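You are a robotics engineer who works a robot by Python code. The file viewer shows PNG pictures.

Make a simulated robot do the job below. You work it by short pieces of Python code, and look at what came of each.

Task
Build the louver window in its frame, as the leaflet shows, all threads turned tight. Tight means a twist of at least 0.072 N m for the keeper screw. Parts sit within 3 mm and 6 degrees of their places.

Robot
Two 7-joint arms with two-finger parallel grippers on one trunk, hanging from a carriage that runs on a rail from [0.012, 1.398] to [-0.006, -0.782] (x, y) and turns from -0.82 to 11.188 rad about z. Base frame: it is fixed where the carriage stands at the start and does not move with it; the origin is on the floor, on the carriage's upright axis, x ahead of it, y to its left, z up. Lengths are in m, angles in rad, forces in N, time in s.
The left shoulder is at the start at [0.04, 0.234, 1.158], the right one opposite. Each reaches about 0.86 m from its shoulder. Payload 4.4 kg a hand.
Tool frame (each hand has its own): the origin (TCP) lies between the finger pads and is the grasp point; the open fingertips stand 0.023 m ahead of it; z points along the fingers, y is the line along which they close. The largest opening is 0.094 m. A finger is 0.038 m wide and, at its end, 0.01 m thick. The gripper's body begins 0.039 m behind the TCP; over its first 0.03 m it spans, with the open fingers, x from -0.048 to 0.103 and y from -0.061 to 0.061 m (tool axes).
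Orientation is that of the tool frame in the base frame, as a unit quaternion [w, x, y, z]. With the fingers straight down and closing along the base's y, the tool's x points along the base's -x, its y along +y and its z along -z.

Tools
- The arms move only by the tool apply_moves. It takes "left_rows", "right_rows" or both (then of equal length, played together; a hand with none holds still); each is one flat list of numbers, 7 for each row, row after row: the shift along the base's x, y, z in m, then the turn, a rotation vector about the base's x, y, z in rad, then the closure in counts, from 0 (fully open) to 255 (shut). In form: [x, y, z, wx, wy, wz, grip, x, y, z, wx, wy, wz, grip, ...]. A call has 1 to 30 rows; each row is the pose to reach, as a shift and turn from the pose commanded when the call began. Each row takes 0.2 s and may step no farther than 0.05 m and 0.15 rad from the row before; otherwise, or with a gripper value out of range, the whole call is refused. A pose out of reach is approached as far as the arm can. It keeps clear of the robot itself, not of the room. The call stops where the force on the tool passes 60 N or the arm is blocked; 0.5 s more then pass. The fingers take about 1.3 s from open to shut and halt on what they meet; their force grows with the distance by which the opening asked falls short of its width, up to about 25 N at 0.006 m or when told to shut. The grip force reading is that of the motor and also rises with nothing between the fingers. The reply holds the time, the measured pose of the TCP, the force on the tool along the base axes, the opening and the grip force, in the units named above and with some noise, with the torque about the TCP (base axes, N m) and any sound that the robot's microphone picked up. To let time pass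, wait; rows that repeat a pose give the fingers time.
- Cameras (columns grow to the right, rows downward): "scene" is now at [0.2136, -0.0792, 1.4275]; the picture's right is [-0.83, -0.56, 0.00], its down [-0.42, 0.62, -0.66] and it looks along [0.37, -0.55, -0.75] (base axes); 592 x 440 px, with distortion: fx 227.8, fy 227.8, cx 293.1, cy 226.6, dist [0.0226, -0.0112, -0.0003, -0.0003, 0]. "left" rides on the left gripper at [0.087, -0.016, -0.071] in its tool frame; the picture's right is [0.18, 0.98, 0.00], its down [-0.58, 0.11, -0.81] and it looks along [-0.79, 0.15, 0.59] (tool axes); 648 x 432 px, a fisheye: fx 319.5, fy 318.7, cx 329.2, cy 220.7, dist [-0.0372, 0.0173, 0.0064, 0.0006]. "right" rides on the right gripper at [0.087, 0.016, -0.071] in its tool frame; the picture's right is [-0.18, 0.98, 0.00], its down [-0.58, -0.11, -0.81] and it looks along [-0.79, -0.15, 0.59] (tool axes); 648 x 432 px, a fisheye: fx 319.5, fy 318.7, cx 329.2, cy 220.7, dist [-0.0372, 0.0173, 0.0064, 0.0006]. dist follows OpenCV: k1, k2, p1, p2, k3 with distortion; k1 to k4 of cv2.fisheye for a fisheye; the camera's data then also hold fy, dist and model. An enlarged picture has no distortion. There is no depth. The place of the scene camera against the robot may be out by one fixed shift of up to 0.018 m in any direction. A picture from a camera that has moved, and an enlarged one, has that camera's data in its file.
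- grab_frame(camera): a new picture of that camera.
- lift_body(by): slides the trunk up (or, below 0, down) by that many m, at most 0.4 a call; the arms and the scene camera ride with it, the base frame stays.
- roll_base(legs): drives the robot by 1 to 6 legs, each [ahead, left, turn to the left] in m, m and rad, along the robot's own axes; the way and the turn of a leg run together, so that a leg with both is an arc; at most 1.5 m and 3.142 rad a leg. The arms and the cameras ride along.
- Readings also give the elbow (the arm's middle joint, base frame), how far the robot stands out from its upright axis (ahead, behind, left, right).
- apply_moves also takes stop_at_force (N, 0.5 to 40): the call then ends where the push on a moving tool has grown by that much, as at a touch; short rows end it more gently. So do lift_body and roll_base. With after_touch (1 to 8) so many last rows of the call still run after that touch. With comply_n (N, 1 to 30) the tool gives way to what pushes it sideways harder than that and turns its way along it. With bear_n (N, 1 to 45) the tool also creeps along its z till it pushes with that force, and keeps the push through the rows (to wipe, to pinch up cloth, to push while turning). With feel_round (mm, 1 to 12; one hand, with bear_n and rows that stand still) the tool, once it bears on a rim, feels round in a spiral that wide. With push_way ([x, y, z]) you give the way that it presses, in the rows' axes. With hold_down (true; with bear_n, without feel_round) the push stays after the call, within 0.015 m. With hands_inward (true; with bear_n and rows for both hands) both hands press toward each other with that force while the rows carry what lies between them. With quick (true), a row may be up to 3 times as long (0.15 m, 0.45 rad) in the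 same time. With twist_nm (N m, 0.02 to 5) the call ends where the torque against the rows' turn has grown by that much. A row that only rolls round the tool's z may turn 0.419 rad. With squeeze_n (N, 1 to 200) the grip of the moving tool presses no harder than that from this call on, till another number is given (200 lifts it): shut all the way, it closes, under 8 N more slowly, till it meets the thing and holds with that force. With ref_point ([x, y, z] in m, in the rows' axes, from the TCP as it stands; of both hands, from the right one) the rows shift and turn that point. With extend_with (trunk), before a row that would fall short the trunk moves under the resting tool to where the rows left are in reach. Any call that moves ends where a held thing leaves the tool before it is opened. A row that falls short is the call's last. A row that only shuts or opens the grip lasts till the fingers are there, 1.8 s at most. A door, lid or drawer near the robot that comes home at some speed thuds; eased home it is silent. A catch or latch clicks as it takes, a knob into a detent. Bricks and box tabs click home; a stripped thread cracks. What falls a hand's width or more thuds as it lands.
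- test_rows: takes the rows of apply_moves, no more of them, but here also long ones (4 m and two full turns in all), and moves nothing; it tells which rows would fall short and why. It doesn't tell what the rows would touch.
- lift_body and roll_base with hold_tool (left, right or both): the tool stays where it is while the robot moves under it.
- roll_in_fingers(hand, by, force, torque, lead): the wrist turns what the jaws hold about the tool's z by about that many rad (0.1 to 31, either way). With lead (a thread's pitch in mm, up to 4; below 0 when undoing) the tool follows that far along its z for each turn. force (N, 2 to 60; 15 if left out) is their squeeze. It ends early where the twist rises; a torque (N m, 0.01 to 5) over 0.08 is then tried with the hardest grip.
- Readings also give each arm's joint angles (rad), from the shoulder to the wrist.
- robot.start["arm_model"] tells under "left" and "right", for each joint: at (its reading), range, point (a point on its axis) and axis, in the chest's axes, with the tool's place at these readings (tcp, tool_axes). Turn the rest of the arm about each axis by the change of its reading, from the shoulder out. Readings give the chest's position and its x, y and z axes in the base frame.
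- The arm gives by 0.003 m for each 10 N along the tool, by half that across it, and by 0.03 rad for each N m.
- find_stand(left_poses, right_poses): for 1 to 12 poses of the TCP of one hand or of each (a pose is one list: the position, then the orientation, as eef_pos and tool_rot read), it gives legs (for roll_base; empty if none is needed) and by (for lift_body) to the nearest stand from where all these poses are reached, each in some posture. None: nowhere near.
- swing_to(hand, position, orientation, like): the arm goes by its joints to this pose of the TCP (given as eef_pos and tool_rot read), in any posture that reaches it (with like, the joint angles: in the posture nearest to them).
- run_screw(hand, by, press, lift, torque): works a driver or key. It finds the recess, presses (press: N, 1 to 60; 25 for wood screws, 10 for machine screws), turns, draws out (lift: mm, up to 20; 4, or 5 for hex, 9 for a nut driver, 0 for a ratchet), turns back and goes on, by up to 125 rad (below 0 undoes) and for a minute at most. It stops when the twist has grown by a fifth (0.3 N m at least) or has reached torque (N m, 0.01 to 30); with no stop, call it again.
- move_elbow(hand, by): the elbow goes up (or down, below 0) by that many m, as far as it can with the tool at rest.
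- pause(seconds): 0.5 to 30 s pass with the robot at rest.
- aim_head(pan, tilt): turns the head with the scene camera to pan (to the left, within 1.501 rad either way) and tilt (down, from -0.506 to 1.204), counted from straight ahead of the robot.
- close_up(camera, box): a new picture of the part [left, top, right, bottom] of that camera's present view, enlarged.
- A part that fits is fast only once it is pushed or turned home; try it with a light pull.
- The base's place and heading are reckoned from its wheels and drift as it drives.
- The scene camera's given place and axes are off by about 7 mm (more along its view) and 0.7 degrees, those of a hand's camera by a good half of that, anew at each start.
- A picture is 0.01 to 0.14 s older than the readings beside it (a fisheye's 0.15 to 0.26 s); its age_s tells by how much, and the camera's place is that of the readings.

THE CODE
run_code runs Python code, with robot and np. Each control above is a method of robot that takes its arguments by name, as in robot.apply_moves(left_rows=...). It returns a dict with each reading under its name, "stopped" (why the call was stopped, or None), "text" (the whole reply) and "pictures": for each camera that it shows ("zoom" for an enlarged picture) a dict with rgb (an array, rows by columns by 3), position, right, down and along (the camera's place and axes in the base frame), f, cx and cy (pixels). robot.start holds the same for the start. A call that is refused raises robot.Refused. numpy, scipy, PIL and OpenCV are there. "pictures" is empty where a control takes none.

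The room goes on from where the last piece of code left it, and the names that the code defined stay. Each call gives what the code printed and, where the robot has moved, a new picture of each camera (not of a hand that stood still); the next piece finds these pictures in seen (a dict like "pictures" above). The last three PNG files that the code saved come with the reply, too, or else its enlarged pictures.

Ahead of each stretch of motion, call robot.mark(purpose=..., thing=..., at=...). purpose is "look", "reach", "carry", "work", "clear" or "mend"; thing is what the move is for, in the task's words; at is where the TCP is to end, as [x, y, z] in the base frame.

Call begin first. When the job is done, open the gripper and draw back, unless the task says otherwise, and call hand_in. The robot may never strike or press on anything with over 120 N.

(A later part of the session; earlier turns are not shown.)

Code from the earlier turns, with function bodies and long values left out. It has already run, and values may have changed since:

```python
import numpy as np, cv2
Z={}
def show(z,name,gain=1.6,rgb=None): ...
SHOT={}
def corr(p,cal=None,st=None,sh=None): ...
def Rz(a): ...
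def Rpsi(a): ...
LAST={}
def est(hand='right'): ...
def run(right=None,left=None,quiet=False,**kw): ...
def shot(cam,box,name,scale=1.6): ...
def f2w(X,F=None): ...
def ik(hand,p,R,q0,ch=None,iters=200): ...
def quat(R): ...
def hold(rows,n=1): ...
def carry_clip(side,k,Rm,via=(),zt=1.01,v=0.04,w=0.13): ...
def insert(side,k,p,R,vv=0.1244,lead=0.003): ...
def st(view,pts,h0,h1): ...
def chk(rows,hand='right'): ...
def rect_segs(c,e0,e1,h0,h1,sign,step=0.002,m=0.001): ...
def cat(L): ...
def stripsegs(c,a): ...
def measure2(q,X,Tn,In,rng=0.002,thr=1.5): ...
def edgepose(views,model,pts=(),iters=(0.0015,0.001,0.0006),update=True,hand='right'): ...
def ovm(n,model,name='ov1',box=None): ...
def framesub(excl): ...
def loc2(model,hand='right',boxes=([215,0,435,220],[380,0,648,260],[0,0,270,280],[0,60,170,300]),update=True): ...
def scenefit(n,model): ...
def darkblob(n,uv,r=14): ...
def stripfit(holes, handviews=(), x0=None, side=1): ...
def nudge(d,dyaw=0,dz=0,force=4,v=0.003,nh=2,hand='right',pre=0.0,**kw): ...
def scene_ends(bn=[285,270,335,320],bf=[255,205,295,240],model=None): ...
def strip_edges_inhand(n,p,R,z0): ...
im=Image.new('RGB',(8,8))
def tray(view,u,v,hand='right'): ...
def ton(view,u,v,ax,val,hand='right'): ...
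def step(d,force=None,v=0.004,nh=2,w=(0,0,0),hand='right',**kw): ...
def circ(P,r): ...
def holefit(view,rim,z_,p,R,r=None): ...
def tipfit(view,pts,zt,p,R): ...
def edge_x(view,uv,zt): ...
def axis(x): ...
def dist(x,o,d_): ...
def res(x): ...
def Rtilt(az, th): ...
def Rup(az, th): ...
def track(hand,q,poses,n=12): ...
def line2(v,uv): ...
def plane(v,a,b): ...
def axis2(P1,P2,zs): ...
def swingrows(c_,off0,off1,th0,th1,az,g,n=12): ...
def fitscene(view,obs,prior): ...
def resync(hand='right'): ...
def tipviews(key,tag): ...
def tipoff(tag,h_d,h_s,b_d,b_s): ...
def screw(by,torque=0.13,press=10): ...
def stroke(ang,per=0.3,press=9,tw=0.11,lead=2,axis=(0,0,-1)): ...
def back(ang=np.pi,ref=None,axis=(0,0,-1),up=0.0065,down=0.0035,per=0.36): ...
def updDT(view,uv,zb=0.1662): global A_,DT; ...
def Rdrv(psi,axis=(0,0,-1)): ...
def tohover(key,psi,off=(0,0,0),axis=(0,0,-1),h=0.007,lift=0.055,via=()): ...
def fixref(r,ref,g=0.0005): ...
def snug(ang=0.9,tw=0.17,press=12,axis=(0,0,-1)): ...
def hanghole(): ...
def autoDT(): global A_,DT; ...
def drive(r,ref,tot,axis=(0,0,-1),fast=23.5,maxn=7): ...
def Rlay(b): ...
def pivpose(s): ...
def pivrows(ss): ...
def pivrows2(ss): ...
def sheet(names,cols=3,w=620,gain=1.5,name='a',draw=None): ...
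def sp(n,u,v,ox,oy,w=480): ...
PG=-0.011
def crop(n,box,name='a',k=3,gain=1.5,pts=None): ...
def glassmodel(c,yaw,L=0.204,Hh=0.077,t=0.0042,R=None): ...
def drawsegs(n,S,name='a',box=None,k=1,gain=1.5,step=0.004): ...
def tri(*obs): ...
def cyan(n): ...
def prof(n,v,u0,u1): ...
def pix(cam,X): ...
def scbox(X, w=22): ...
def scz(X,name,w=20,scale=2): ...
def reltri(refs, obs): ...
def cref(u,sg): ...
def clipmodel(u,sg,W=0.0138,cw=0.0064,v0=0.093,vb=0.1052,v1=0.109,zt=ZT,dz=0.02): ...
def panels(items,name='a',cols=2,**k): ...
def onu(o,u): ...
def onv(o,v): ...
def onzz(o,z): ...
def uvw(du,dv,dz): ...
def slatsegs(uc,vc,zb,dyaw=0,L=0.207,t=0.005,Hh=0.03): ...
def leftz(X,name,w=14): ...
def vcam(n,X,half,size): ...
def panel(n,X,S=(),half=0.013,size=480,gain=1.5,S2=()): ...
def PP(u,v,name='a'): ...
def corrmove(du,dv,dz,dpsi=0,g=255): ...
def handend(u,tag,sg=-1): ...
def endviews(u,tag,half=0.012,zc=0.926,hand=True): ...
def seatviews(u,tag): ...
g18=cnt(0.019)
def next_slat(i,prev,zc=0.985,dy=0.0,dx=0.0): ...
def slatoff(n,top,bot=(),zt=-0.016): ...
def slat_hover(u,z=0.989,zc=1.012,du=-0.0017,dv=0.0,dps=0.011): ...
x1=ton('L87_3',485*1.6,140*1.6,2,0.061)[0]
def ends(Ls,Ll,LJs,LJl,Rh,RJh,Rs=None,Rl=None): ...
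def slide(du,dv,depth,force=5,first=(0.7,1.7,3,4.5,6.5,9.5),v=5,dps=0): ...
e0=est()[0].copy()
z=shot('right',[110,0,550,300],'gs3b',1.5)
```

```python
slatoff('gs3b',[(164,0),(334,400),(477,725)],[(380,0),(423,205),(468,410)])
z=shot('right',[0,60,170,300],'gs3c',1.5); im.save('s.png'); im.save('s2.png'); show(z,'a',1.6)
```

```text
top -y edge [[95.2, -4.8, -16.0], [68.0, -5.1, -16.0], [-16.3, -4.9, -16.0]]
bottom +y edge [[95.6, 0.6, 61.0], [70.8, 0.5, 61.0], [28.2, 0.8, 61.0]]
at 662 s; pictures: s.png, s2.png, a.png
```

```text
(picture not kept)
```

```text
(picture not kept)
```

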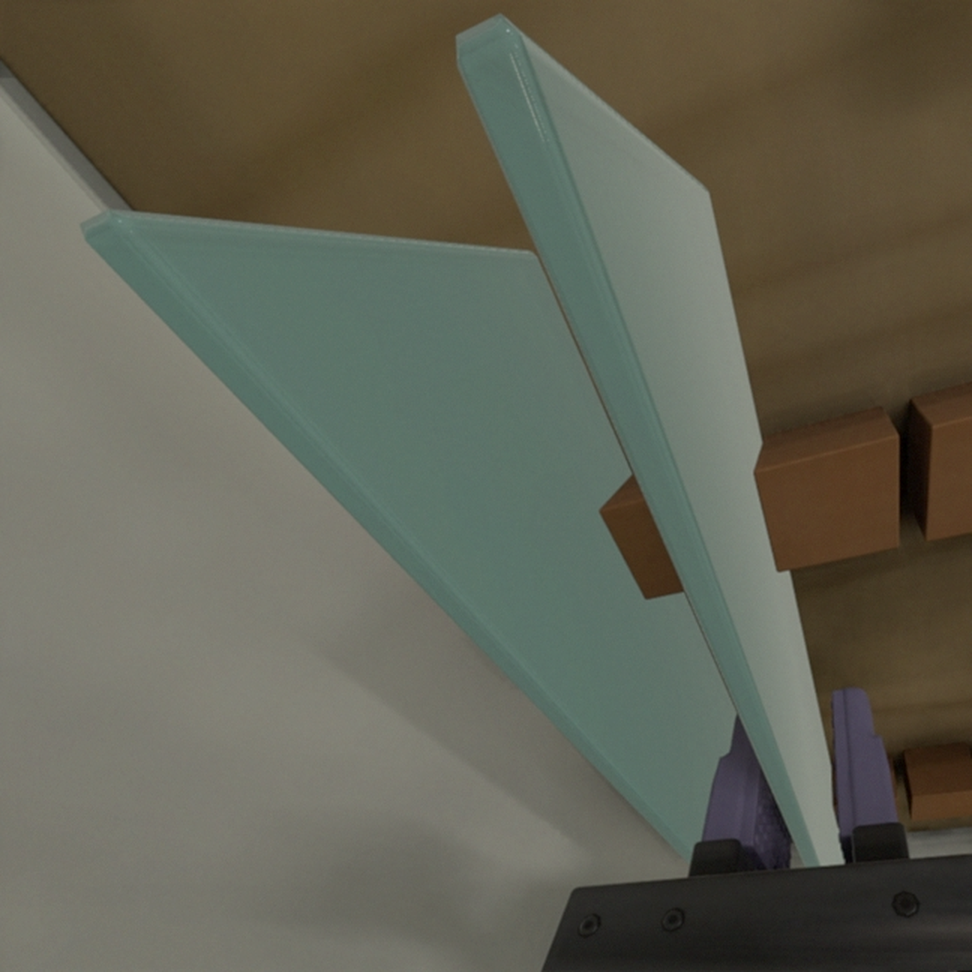

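```python
print(ton('gs3c',710,193,2,0.061)*1000)
rows=np.array([[0,-0.002,0,0,0,0,g18+10],[0,-0.002,0,0,0,0,255]],float)
r=run(right=hold(rows,1))
def nearend(tag):
    z=shot('right',[0,60,170,300],tag,1.5); c=cyan(tag); g=z['rgb'].astype(float).mean(2)
    # corner of the bright side face against the wood: the rightmost-upmost greenish pixel near the expected place
    m=(c>-0.03)[100:170,440:510]; vv,uu=np.nonzero(m); j=np.argmax(uu*0.86-vv*0.5); u,v=(uu[j]+440+.5)*1.5,(vv[j]+100+.5)*1.5
    X=ton(tag,u,v,2,0.061); print(tag,u,v,X*1000); return X[0]
assert abs(r['right_finger_gap']-0.005)<0.001 and np.linalg.norm(r['right_force'])<5
x3=nearend('gs3d'); assert abs(x3-0.103)<0.004
dv=-0.0015+(x3-x1); print(dv)
rows,t=slat_hover(-0.032,dv=dv,du=-0.0006,dps=0.007,z=0.988); e,_=est('right'); chk(rows)
robot.mark(purpose='carry',thing='glass slat 3',at=list(map(float,f2w([-0.032,0,0.914]))))
r=run(right=rows)
endviews(-0.032,'h4',half=0.014,zc=0.927)
```

```text
[102.6643   0.6544  61.    ]
right est [ 0.654  -1.2864  0.9   ] psi -0.0110 | rep-est [ 0.3329  1.0391 -0.1128] [-7.7134 -1.7741 -0.6719] 
   F [-0.5, 0.0, 0.1] T [-0.02, 0.01, -0.01] gap 0.0046 25.0 q [0.667, 1.374, -0.771, 0.759, 1.527, -1.391, -0.232]
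gs3d 722.25 198.75 [101.7128   2.6667  61.    ]
-0.00026374179775676
23 every row is in reach
right est [ 0.5247 -0.9868  0.988 ] psi 1.5645 | rep-est [ 0.8477  1.1159 -1.3761] [4.9271 0.3253 5.484 ] 
   F [-0.6, 0.2, -1.1] T [0.0, 0.0, 0.02] gap 0.0046 24.9 q [0.7, 1.648, -0.84, 2.073, 1.559, -1.417, -0.686]
scene n 636 med px 0.09771385695435572 [-1.2763 -2.0054  0.5159 -3.4857  2.3219 -0.639 ]
L91 n [11, 214, 177, 180] med 0.3556577963171294 true [ 0.5264 -0.9862  0.9873] psi 1.5709 [-0.0015  0.0052] -est [ 1.7182  0.5877 -0.6944] -rep [ 0.9 -0.5  0.7]
tool [-30.8898   0.3467 987.3056] 0.013441952857151242
at 667 s; pictures: scene, right, s.png, s2.png, a.png
```

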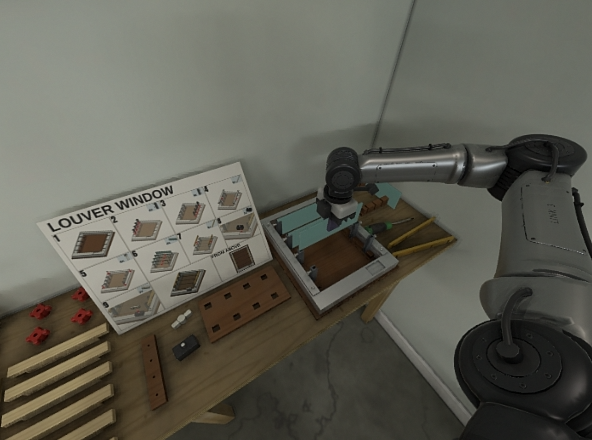

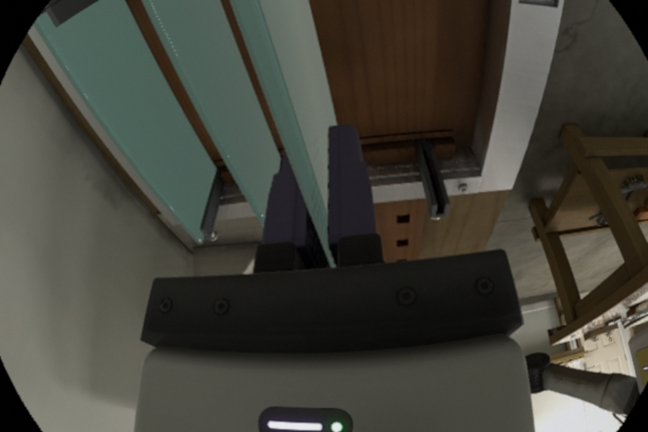

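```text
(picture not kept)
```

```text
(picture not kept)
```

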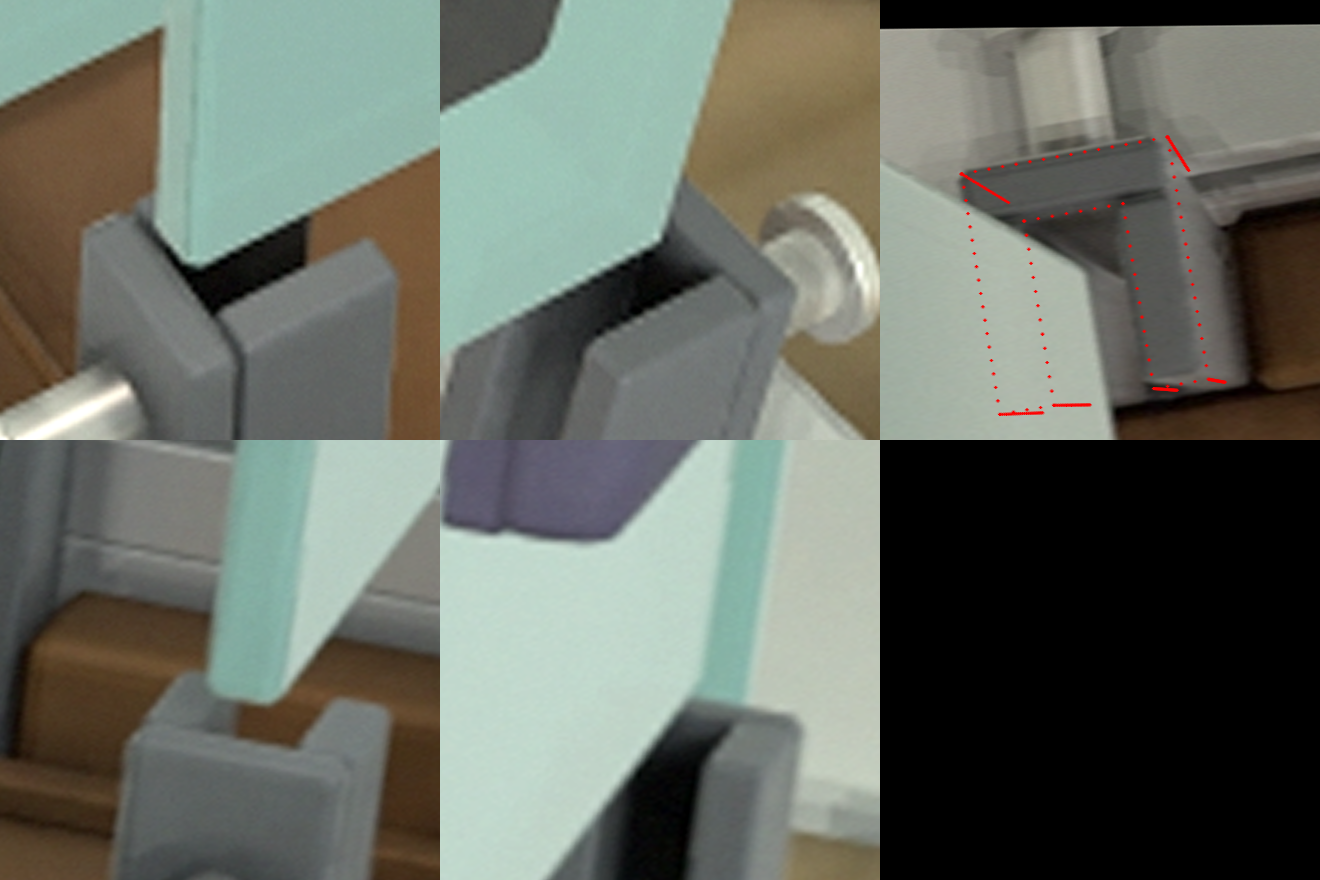

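```python
ends((174,247),(243,695),(218,312),(298,748),(1086,270),(1118,203),(662,243),(698,684))
```

```text
L slat [-33.4914 105.7845 926.798 ] [1.14 1.14] joint [-37.2915 104.7925 923.6205] [1.09 1.09] -> du 0.50  v-gap -0.99  dz 3.18
R tri [ -34.1826 -100.8001  926.5803] [0.74 0.74]
R slat [ -32.551  -101.043   926.5803] joint [ -34.9868 -105.2925  923.2   ] -> du 1.64  v-gap 4.25 dz 3.38
at 667 s; pictures: none, as the robot has not moved
```

```python
r=corrmove(-0.8,-2.3,-1.8,-0.005)
endviews(-0.032,'h5',half=0.012,zc=0.926)
```

```text
right est [ 0.5239 -0.9891  0.9862] psi 1.5595 | rep-est [-0.0281  1.0267 -1.1117] [ 4.2643 -1.0279  2.4624] 
   F [-0.3, 0.1, -0.6] T [0.01, -0.02, 0.02] gap 0.0046 25.7 q [0.695, 1.662, -0.848, 2.073, 1.56, -1.401, -0.688]
scene n 653 med px 0.09326443581404265 [-1.4527 -1.924   0.5591 -3.404   2.5266 -0.6777]
L92 n [0, 192, 177, 164] med 0.2986138045499422 true [ 0.5252 -0.9904  0.986 ] psi 1.5609 [0.0004 0.0052] -est [ 1.3561 -1.3049 -0.2024] -rep [ 1.4 -2.3  0.9]
tool [-32.0267  -3.8505 985.9976] 0.003432775934611356
at 668 s; pictures: scene, right, s.png, s2.png, a.png
```

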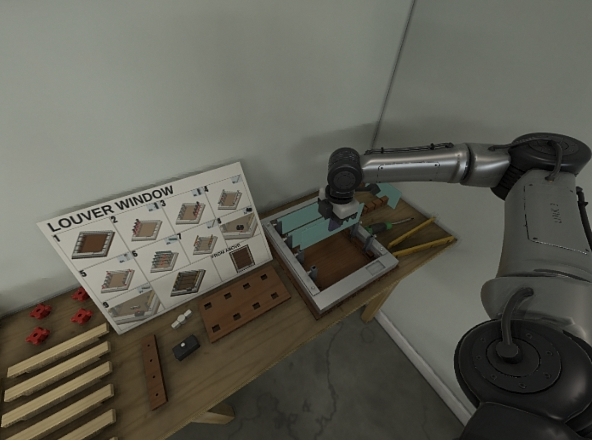

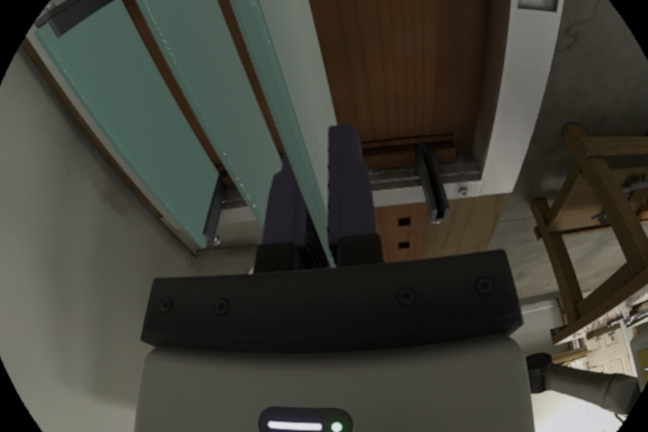

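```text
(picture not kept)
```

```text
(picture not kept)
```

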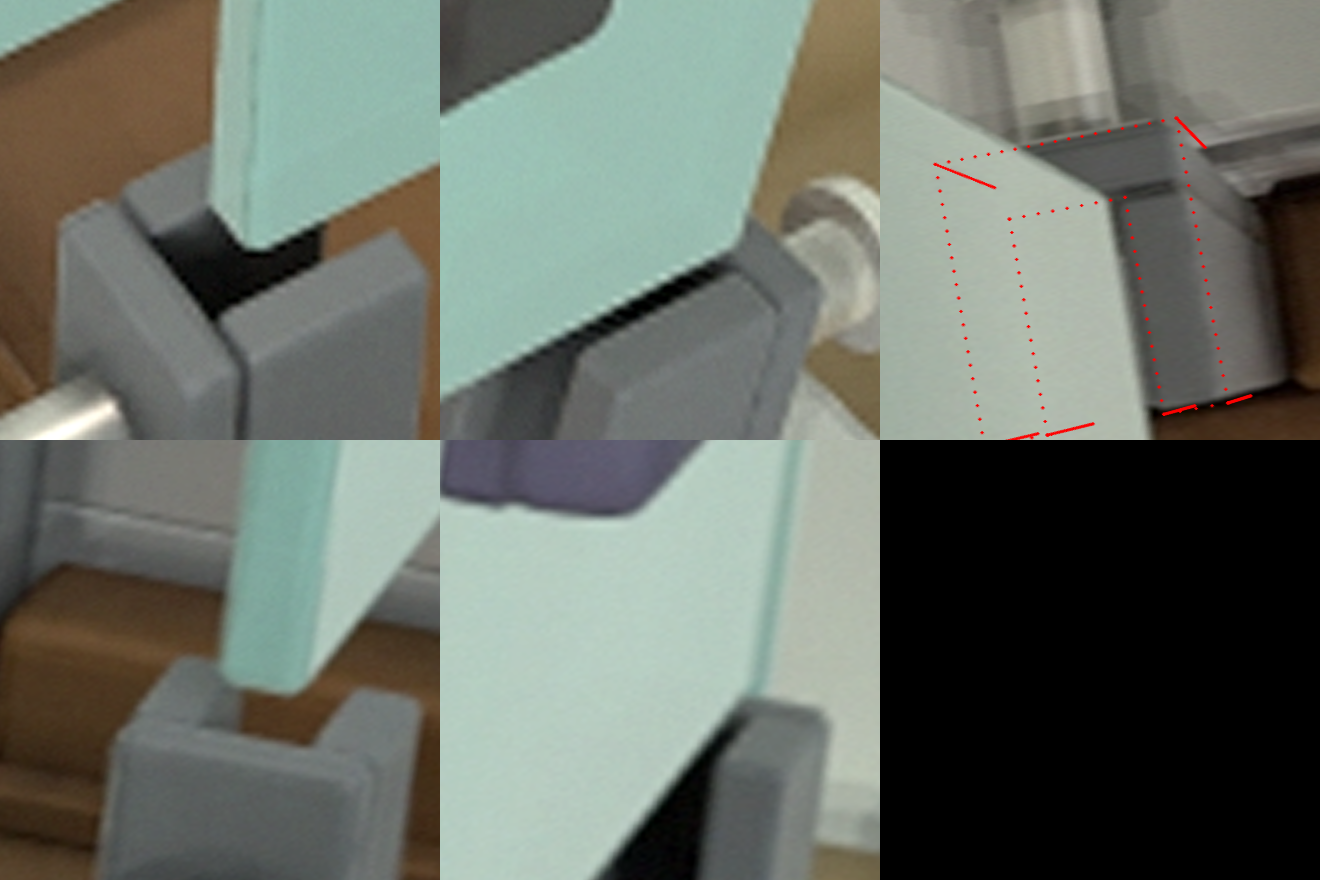

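```python
ends((232,230),(262,686),(217,320),(312,748),(1110,202),(1120,198),(738,248),(750,692))
```

```text
L slat [-33.6247 101.7324 925.3586] [0.95 0.95] joint [-37.3006 104.894  923.4712] [1.05 1.05] -> du 0.38  v-gap 3.16  dz 1.89
R tri [ -36.0457 -105.0556  924.7753] [0.79 0.79]
R slat [ -34.5831 -104.9653  924.7753] joint [ -35.0052 -105.2084  923.2   ] -> du -0.38  v-gap 0.24 dz 1.58
at 668 s; pictures: none, as the robot has not moved
```

```python
e0=est()[0].copy()
r=slide(0,0.9,74.5)
print('sank',(e0-est()[0])*1000)
seatviews(-0.032,'f3')
```

```text
20
right est [ 0.5239 -0.9882  0.9117] psi 1.5595 | rep-est [0.8635 1.4432 2.3632] [1.8884 0.0541 1.5418] 
   F [-0.5, 1.0, 2.7] T [-0.05, 0.01, -0.03] gap 0.0046 24.8 q [0.599, 1.599, -0.935, 2.037, 1.438, -1.258, -0.66]
sank [-0.012  -0.8999 74.5   ]
scene n 664 med px 0.09326875555490062 [-1.3531 -1.9198  0.6127 -3.4972  2.399  -0.5299]
at 673 s; pictures: scene, right, left, s.png, s2.png, a.png
```

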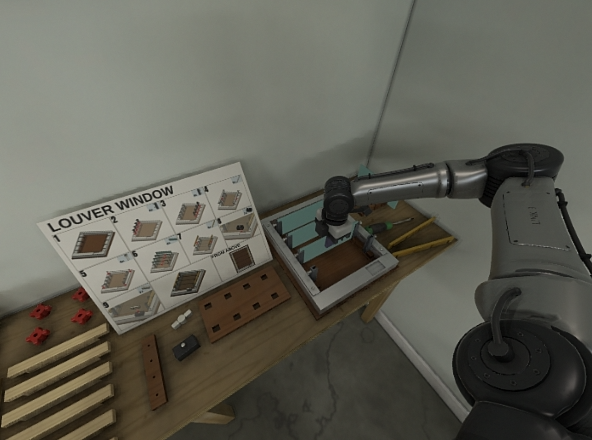

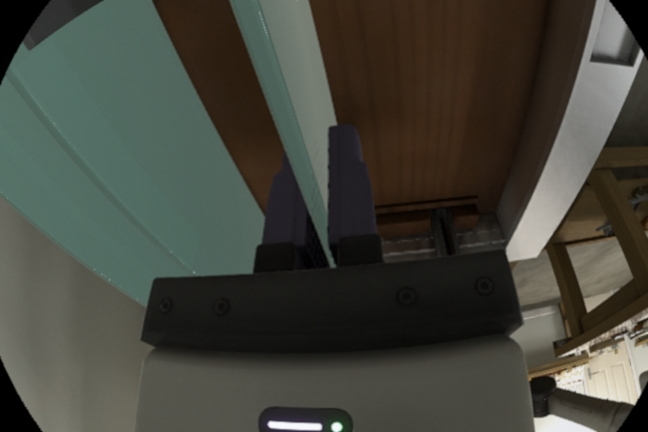

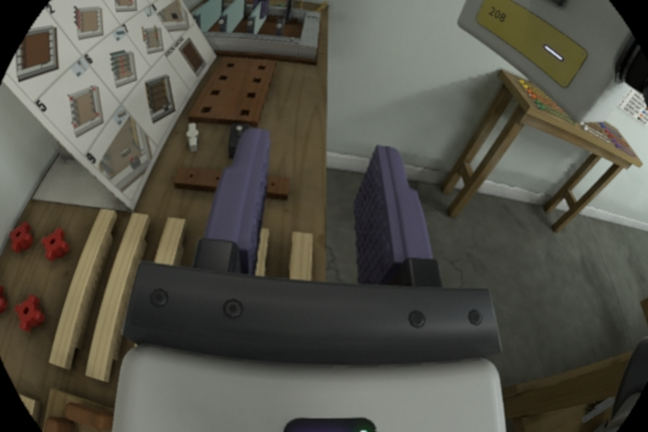

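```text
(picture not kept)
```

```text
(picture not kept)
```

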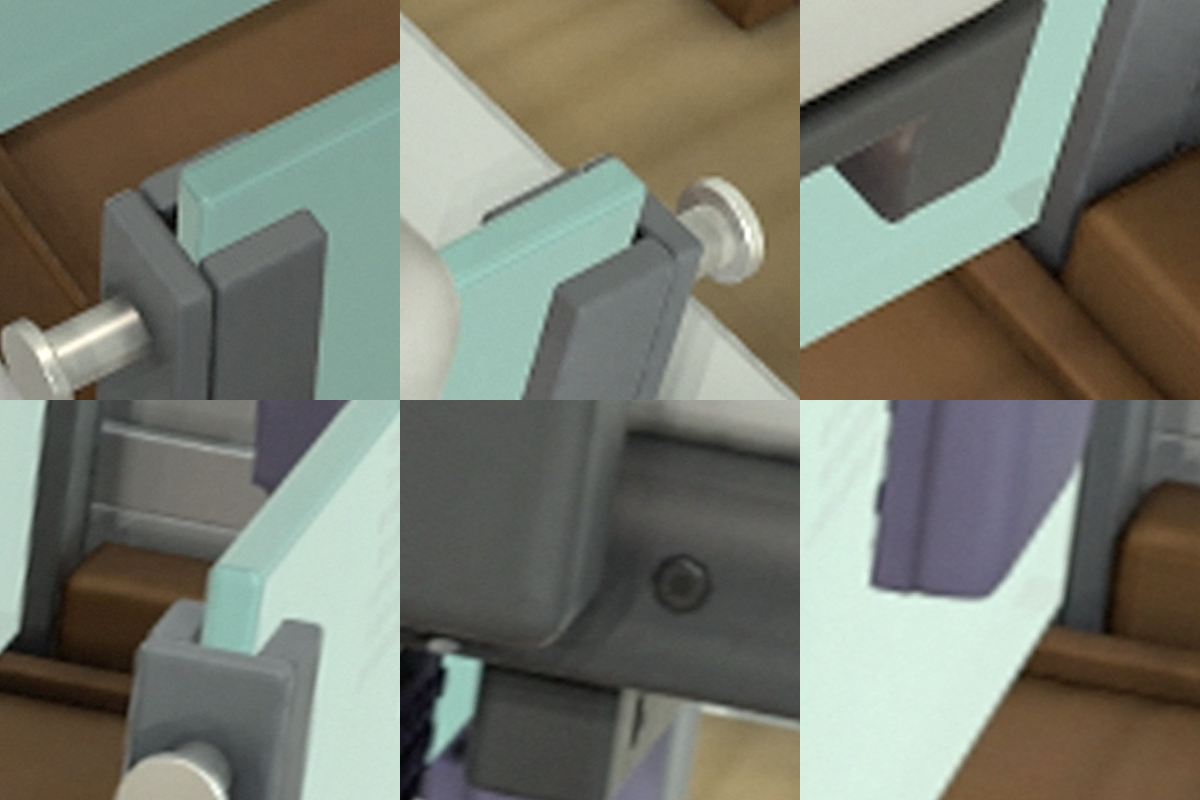

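```python
print(ik('right',np.array([0.653,-1.322,0.90]),Rpsi(PG),LAST['r']['right_joint angles']) if False else '')
r=next_slat(4,'glass slat 3',dy=-0.0012,dx=0.001)
z=shot('right',[110,0,550,300],'gs4b',1.5); show(z,'a',1.5); im.save('s.png'); im.save('s2.png')
```

```text
right est [ 0.5239 -0.9882  0.962 ] psi 1.5595 | rep-est [-1.4714  0.7195 -0.7513] [ 2.7589 -0.5251  2.4144] 
   F [0.5, 0.9, 0.5] T [0.0, -0.01, -0.03] gap 0.0188 0.1 q [0.649, 1.648, -0.867, 2.072, 1.52, -1.349, -0.674]
[[ 0.6326 -1.2705  0.985  -1.318 ]
 [ 0.6431 -1.2978  0.985  -1.4515]
 [ 0.6523 -1.3216  0.9759 -1.568 ]
 [ 0.6525 -1.3221  0.9455 -1.5705]
 [ 0.6525 -1.3221  0.9201 -1.5705]
 [ 0.6525 -1.3221  0.905  -1.5705]
 [ 0.6525 -1.3221  0.9    -1.5705]
 [ 0.6525 -1.3221  0.9    -1.5705]
 [ 0.6525 -1.3221  0.9    -1.5705]]
20 every row is in reach
right est [ 0.6525 -1.3221  0.9   ] psi -0.0110 | rep-est [-0.7119 -0.1168  1.6221] [-4.9405 -1.5905  3.33  ] 
   F [-0.6, 0.2, -0.4] T [0.02, -0.01, 0.02] gap 0.0188 0.1 q [0.84, 1.311, -0.85, 0.504, 1.477, -1.419, -0.421]
at 679 s; pictures: scene, right, left, a.png, s.png, s2.png
```

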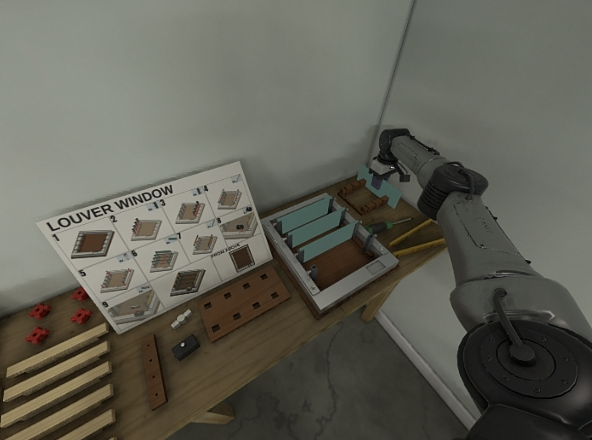

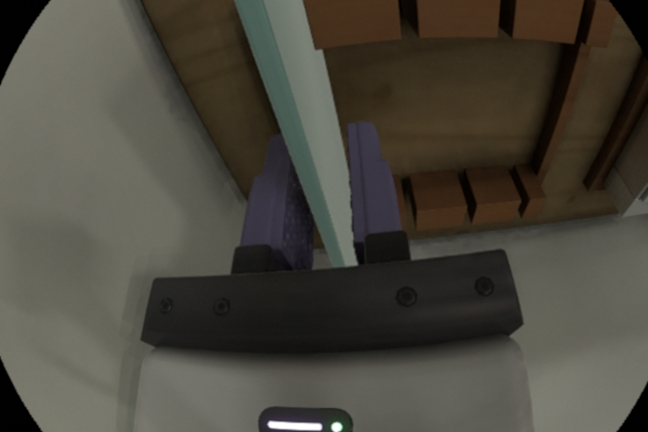

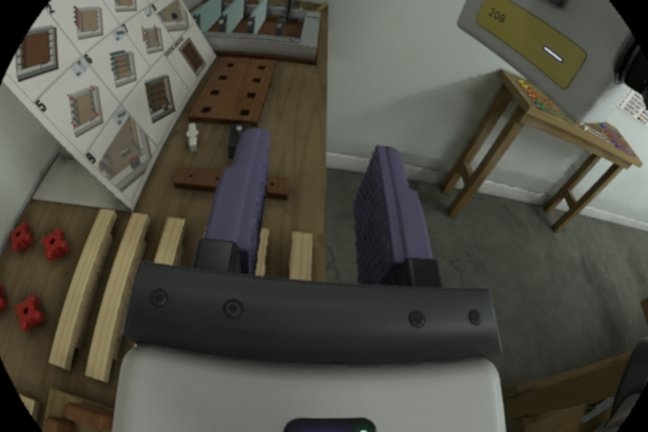

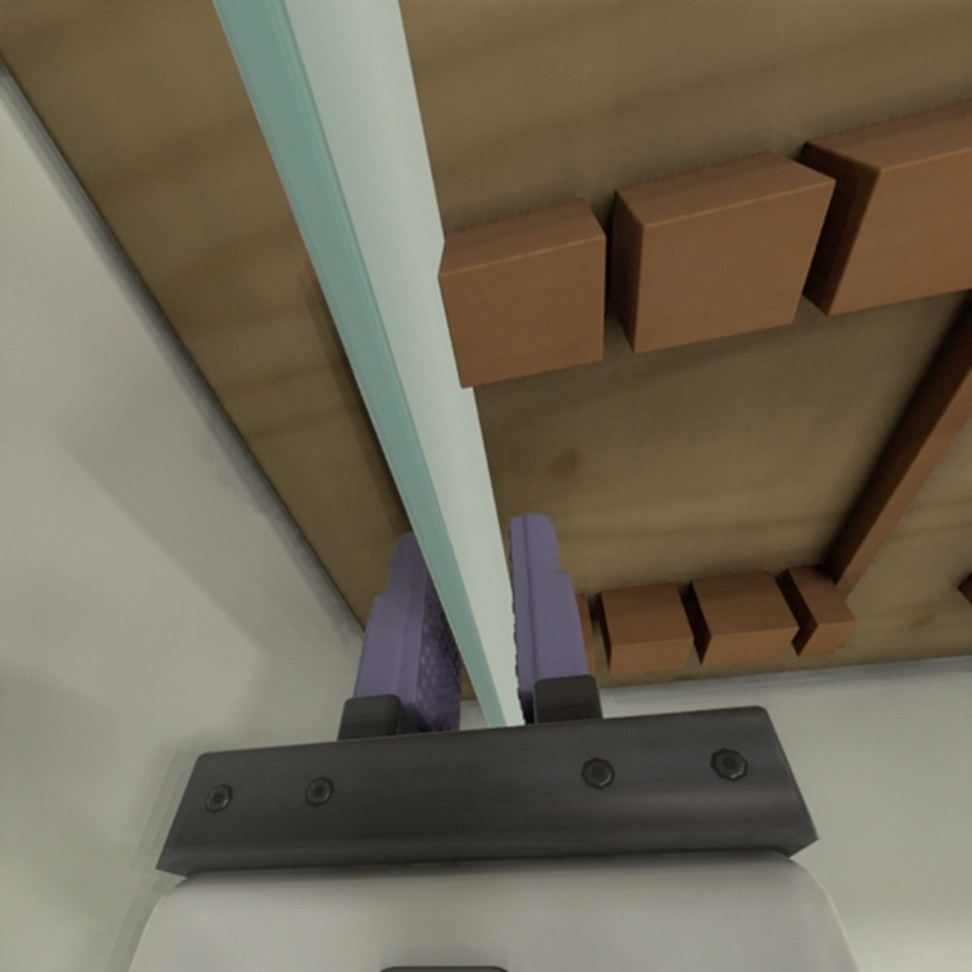

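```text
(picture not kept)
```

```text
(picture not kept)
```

```python
slatoff('gs4b',[(213,0),(364,400),(488,725)],[(399,0),(443,230),(479,420)])
rows=np.array([[0,0.0007,0,0,0,0,g18+10],[0,0.0007,0,0,0,0,255]],float)
r=run(right=hold(rows,1))
assert abs(r['right_finger_gap']-0.005)<0.001 and np.linalg.norm(r['right_force'])<5
x4=nearend('gs4d'); assert abs(x4-0.102)<0.005
dv=-0.0025+(x4-x1); print(dv)
rows,t=slat_hover(-0.096,dv=dv,du=-0.0012,dps=0.003,z=0.9885); e,_=est('right'); chk(rows)
robot.mark(purpose='carry',thing='glass slat 4',at=list(map(float,f2w([-0.096,0,0.914]))))
r=run(right=rows)
endviews(-0.096,'h6',half=0.014,zc=0.927)
```

```text
top -y edge [[94.6, -1.4, -16.0], [67.4, -1.6, -16.0], [-16.8, -2.0, -16.0]]
bottom +y edge [[95.0, 3.7, 61.0], [66.3, 3.6, 61.0], [24.9, 3.4, 61.0]]
right est [ 0.6525 -1.3214  0.9   ] psi -0.0110 | rep-est [-0.6738  1.6982 -0.3105] [-6.2554 -2.1054  3.4215] 
   F [0.6, -0.2, 0.6] T [-0.04, 0.0, -0.01] gap 0.0049 24.5 q [0.84, 1.307, -0.85, 0.504, 1.477, -1.417, -0.419]
gs4d 725.25 218.25 [99.7587  2.4998 61.    ]
-0.0032179172356232833
23 every row is in reach
right est [ 0.4601 -0.9889  0.9885] psi 1.5605 | rep-est [-0.6527 -1.635  -0.2991] [ 0.3147 -4.3376  2.1869] 
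   F [0.1, 0.2, 0.1] T [0.0, 0.01, 0.0] gap 0.0049 25.3 q [0.719, 1.826, -0.953, 2.29, 1.573, -1.281, -0.6]
scene n 659 med px 0.09807966554608653 [-1.1001 -2.1689  0.5145 -3.7129  2.2511 -0.5116]
L93 n [41, 160, 104, 136] med 0.2759572474475642 true [ 0.4596 -0.9896  0.9894] psi 1.5632 [ 0.0022 -0.0039] -est [-0.4804 -0.7597  0.9288] -rep [0.2 0.9 1.2]
tool [-97.6702  -3.9839 989.4288] 0.0056833582921032265
at 685 s; pictures: scene, right, s.png, s2.png, a.png
```

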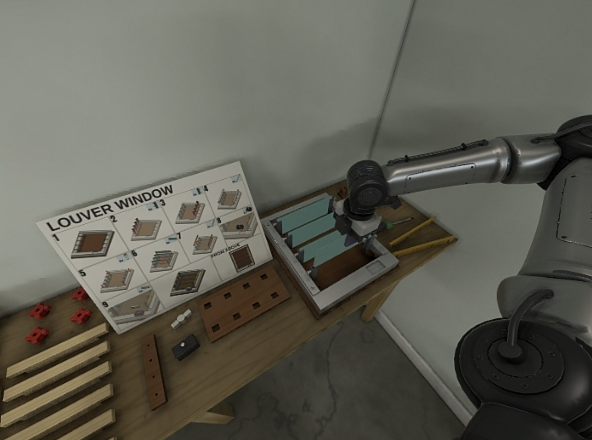

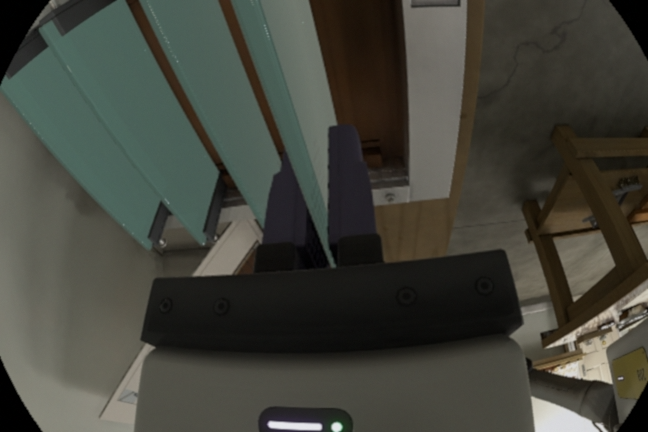

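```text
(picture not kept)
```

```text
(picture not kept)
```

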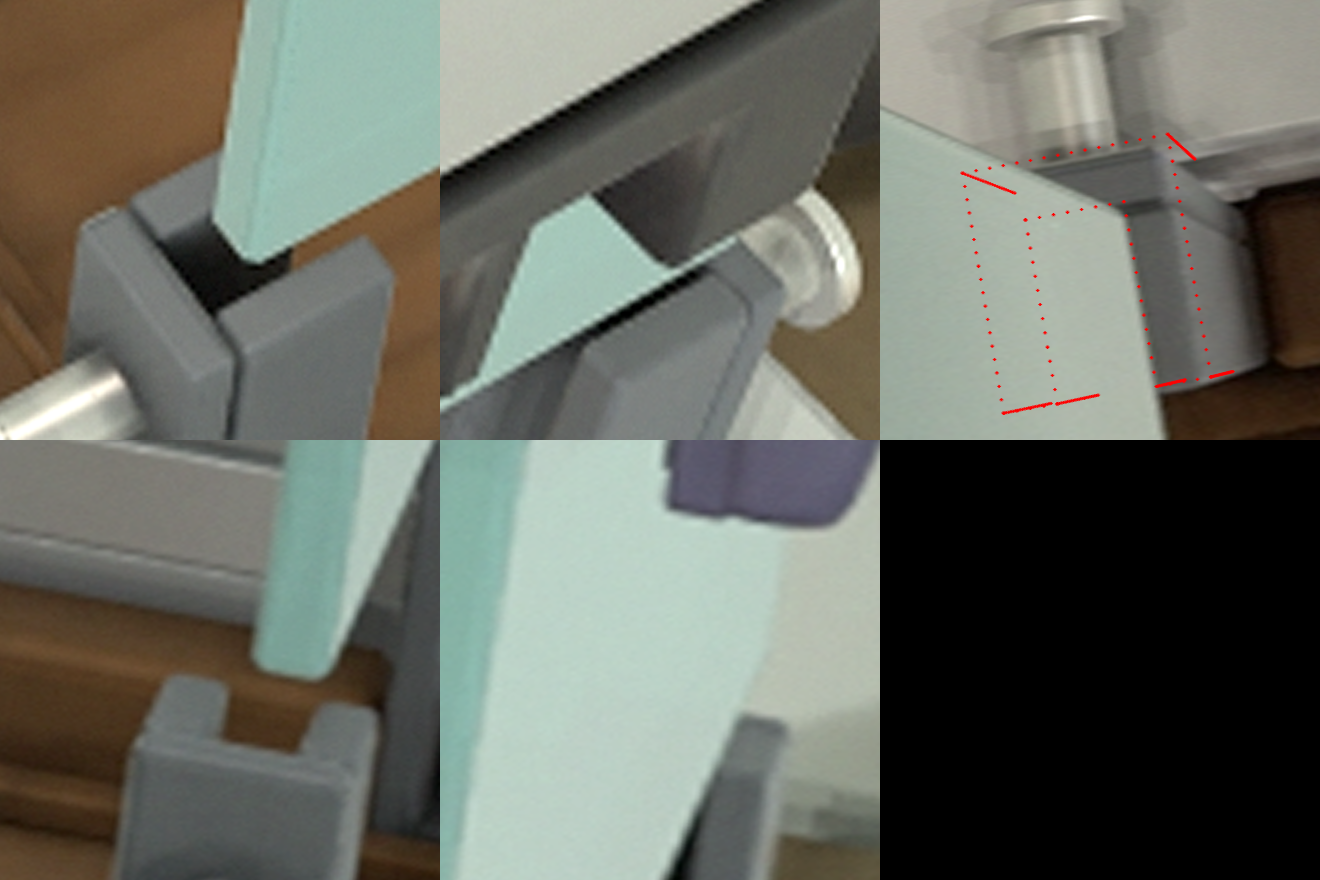

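```python
ends((234,243),(288,673),(217,316),(299,753),(1124,216),(1113,214))
```

```text
L slat [-99.4713 102.7491 927.7158] [1.14 1.14] joint [-101.2218  104.8471  923.2152] [1.02 1.02] -> du -1.55  v-gap 2.10  dz 4.50
R slat [ -99.6345 -103.9188  927.7006] joint [ -98.4502 -104.5191  923.2   ] -> du -1.98  v-gap 0.60 dz 4.50
at 685 s; pictures: none, as the robot has not moved
```

```python
r=corrmove(1.4,0.4,-3.1,0.0)
endviews(-0.096,'h7',half=0.012,zc=0.926)
```

```text
right est [ 0.4615 -0.9885  0.9854] psi 1.5605 | rep-est [0.0906 0.9895 0.9481] [-0.1838 -3.8085  4.6508] 
   F [0.1, 0.1, -1.2] T [-0.01, -0.01, -0.03] gap 0.0049 25.1 q [0.716, 1.819, -0.953, 2.285, 1.567, -1.281, -0.599]
scene n 660 med px 0.09452263861483644 [-1.2872 -2.1033  0.5032 -3.6508  2.3216 -0.4867]
L94 n [38, 155, 84, 128] med 0.31315159778317336 true [ 0.4616 -0.9891  0.9868] psi 1.5629 [ 0.001  -0.0037] -est [ 0.1277 -0.5746  1.3998] -rep [ 0.  -1.6  0.5]
tool [-95.6647  -3.3908 986.7998] 0.005376177634999226
at 685 s; pictures: scene, s.png, s2.png, a.png
```

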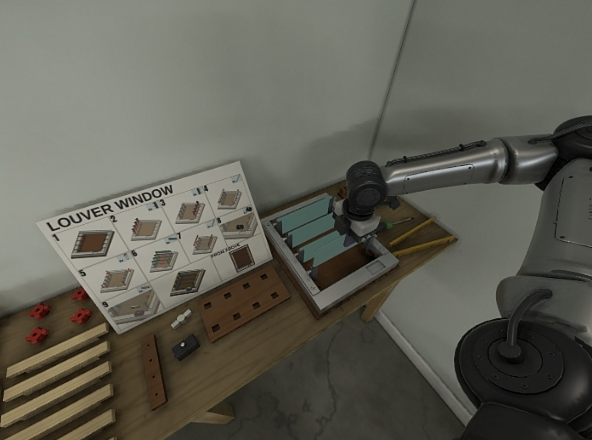

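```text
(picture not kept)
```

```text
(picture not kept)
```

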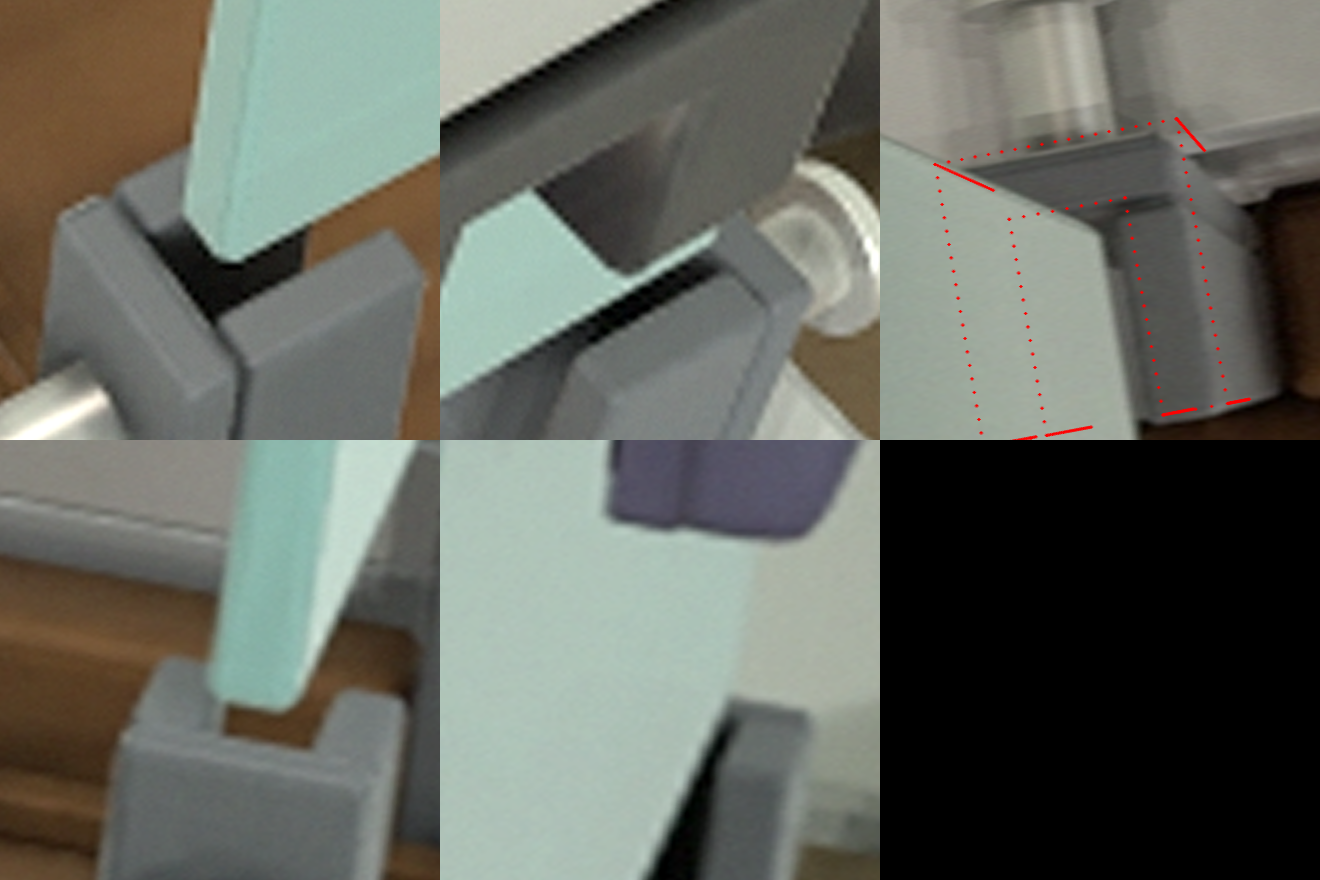

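```python
ends((207,241),(253,703),(217,322),(313,752),(1103,236),(1117,214))
e0=est()[0].copy()
r=slide(-0.1,0.0,74.8)
print('sank',(e0-est()[0])*1000)
seatviews(-0.096,'f4')
```

```text
L slat [-97.3125 103.0922 924.7428] [1.04 1.04] joint [-101.1332  104.846   923.1558] [1.02 1.02] -> du 0.52  v-gap 1.75  dz 1.59
R slat [ -97.8793 -103.1998  924.787 ] joint [ -98.6945 -104.3833  923.2   ] -> du 0.02  v-gap 1.18 dz 1.59
21
aim was [ 0.4614 -0.9885  0.9106]
right est [ 0.461  -0.9871  0.9137] psi 1.5605 | rep-est [0. 0. 0.] [ 1.0877 -5.0376  1.3521] 
   F [0.0, 1.3, 1.2] T [0.03, -0.01, 0.02] gap 0.0049 24.8 q [0.618, 1.733, -1.061, 2.239, 1.396, -1.145, -0.546]
>> stopped in row 22 (right hand): the force on the tool changed by as much as was asked; the commanded pose now lies on the row's line, as far along as the tool got ["stopped in row 22 (right hand): the force on the tool changed by as much as was asked; the commanded pose now lies on the row's line, as far along as the tool got"]
sank [ 0.4359 -1.4244 71.7198]
scene n 652 med px 0.08914151233378223 [-1.2265 -2.0996  0.5275 -3.7659  2.3151 -0.5128]
at 690 s; pictures: scene, right, s.png, s2.png, a.png
```

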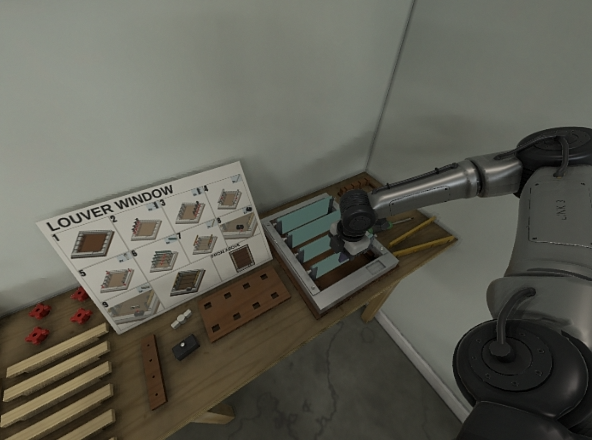

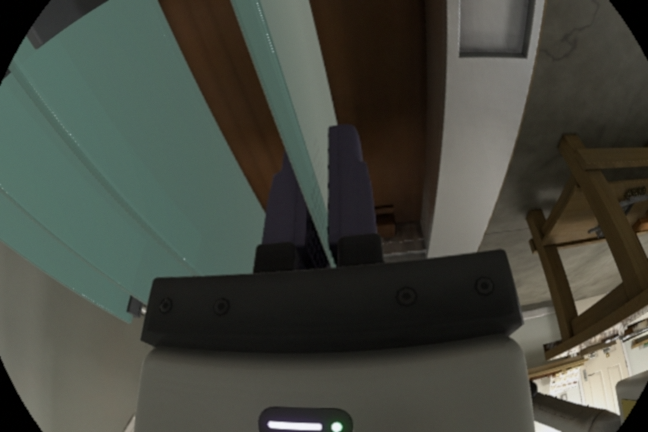

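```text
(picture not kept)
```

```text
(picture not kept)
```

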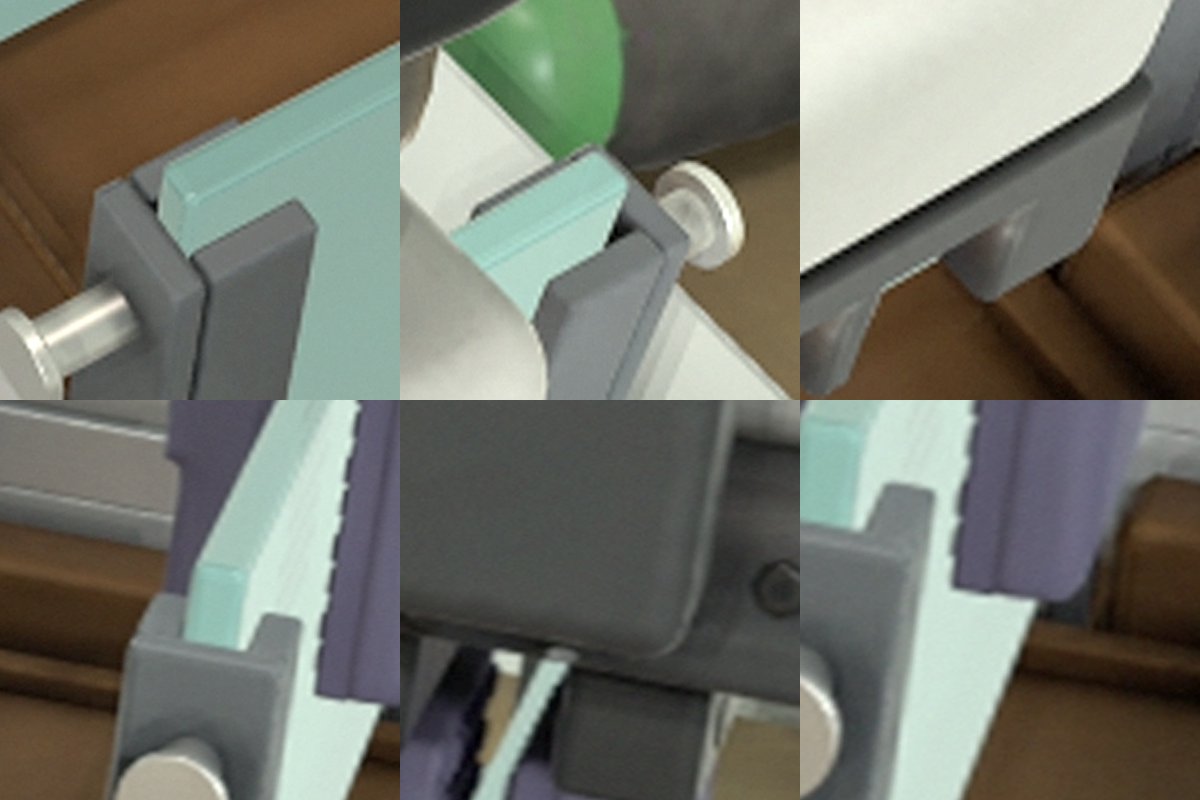

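```python
z=scz(np.array([0.405,-1.265,0.85]),'lbA',30,2.0)
z2=scz(np.array([0.415,-1.18,0.85]),'lbB',16,2.0)
z3=scz(np.array([0.39,-1.34,0.85]),'lbC',16,2.0)
for n in ['lb_a','lb1','L66_1','L55_2','sc_d2','pv1','r_full','L84_1']:
    if n in Z:
        c=corr(Z[n]); print(n,Z[n]['rgb'].shape,Z[n]['scale'],np.round(c['position'],3),np.round(c['along'],2),round(c['f']),Z[n]['shot'] in SHOT)
show(z,'a',1.5); sheet(['lb_a','lb1','L66_1','L55_2','lbB','lbC'],w=500,name='b'); im.save('s.png')
```

```text
lb_a (648, 648, 3) 1.6 [ 0.699 -1.024  1.145] [-0.13 -0.78 -0.61] 878 True
lb1 (648, 648, 3) 1.6 [ 0.412 -1.198  0.986] [ 0.15  0.8  -0.58] 908 True
L66_1 (648, 648, 3) 1.6 [ 0.473 -1.247  0.981] [ 0.28  0.76 -0.58] 276 True
L55_2 (648, 648, 3) 1.6 [ 0.412 -1.198  0.986] [ 0.15  0.8  -0.58] 264 True
sc_d2 (444, 592, 3) 2.0 [ 0.229 -0.673  1.44 ] [ 0.56 -0.35 -0.75] 1689 True
pv1 (648, 648, 3) 1.4 [ 0.479 -1.239  1.023] [ 0.24  0.52 -0.82] 549 False
r_full (648, 648, 3) 1.4 [ 0.479 -1.244  1.097] [ 0.19  0.18 -0.97] 151 False
L84_1 (648, 648, 3) 1.6 [ 0.48  -1.242  1.098] [ 0.19  0.18 -0.97] 276 True
at 690 s; pictures: a.png, b.png, s.png
```

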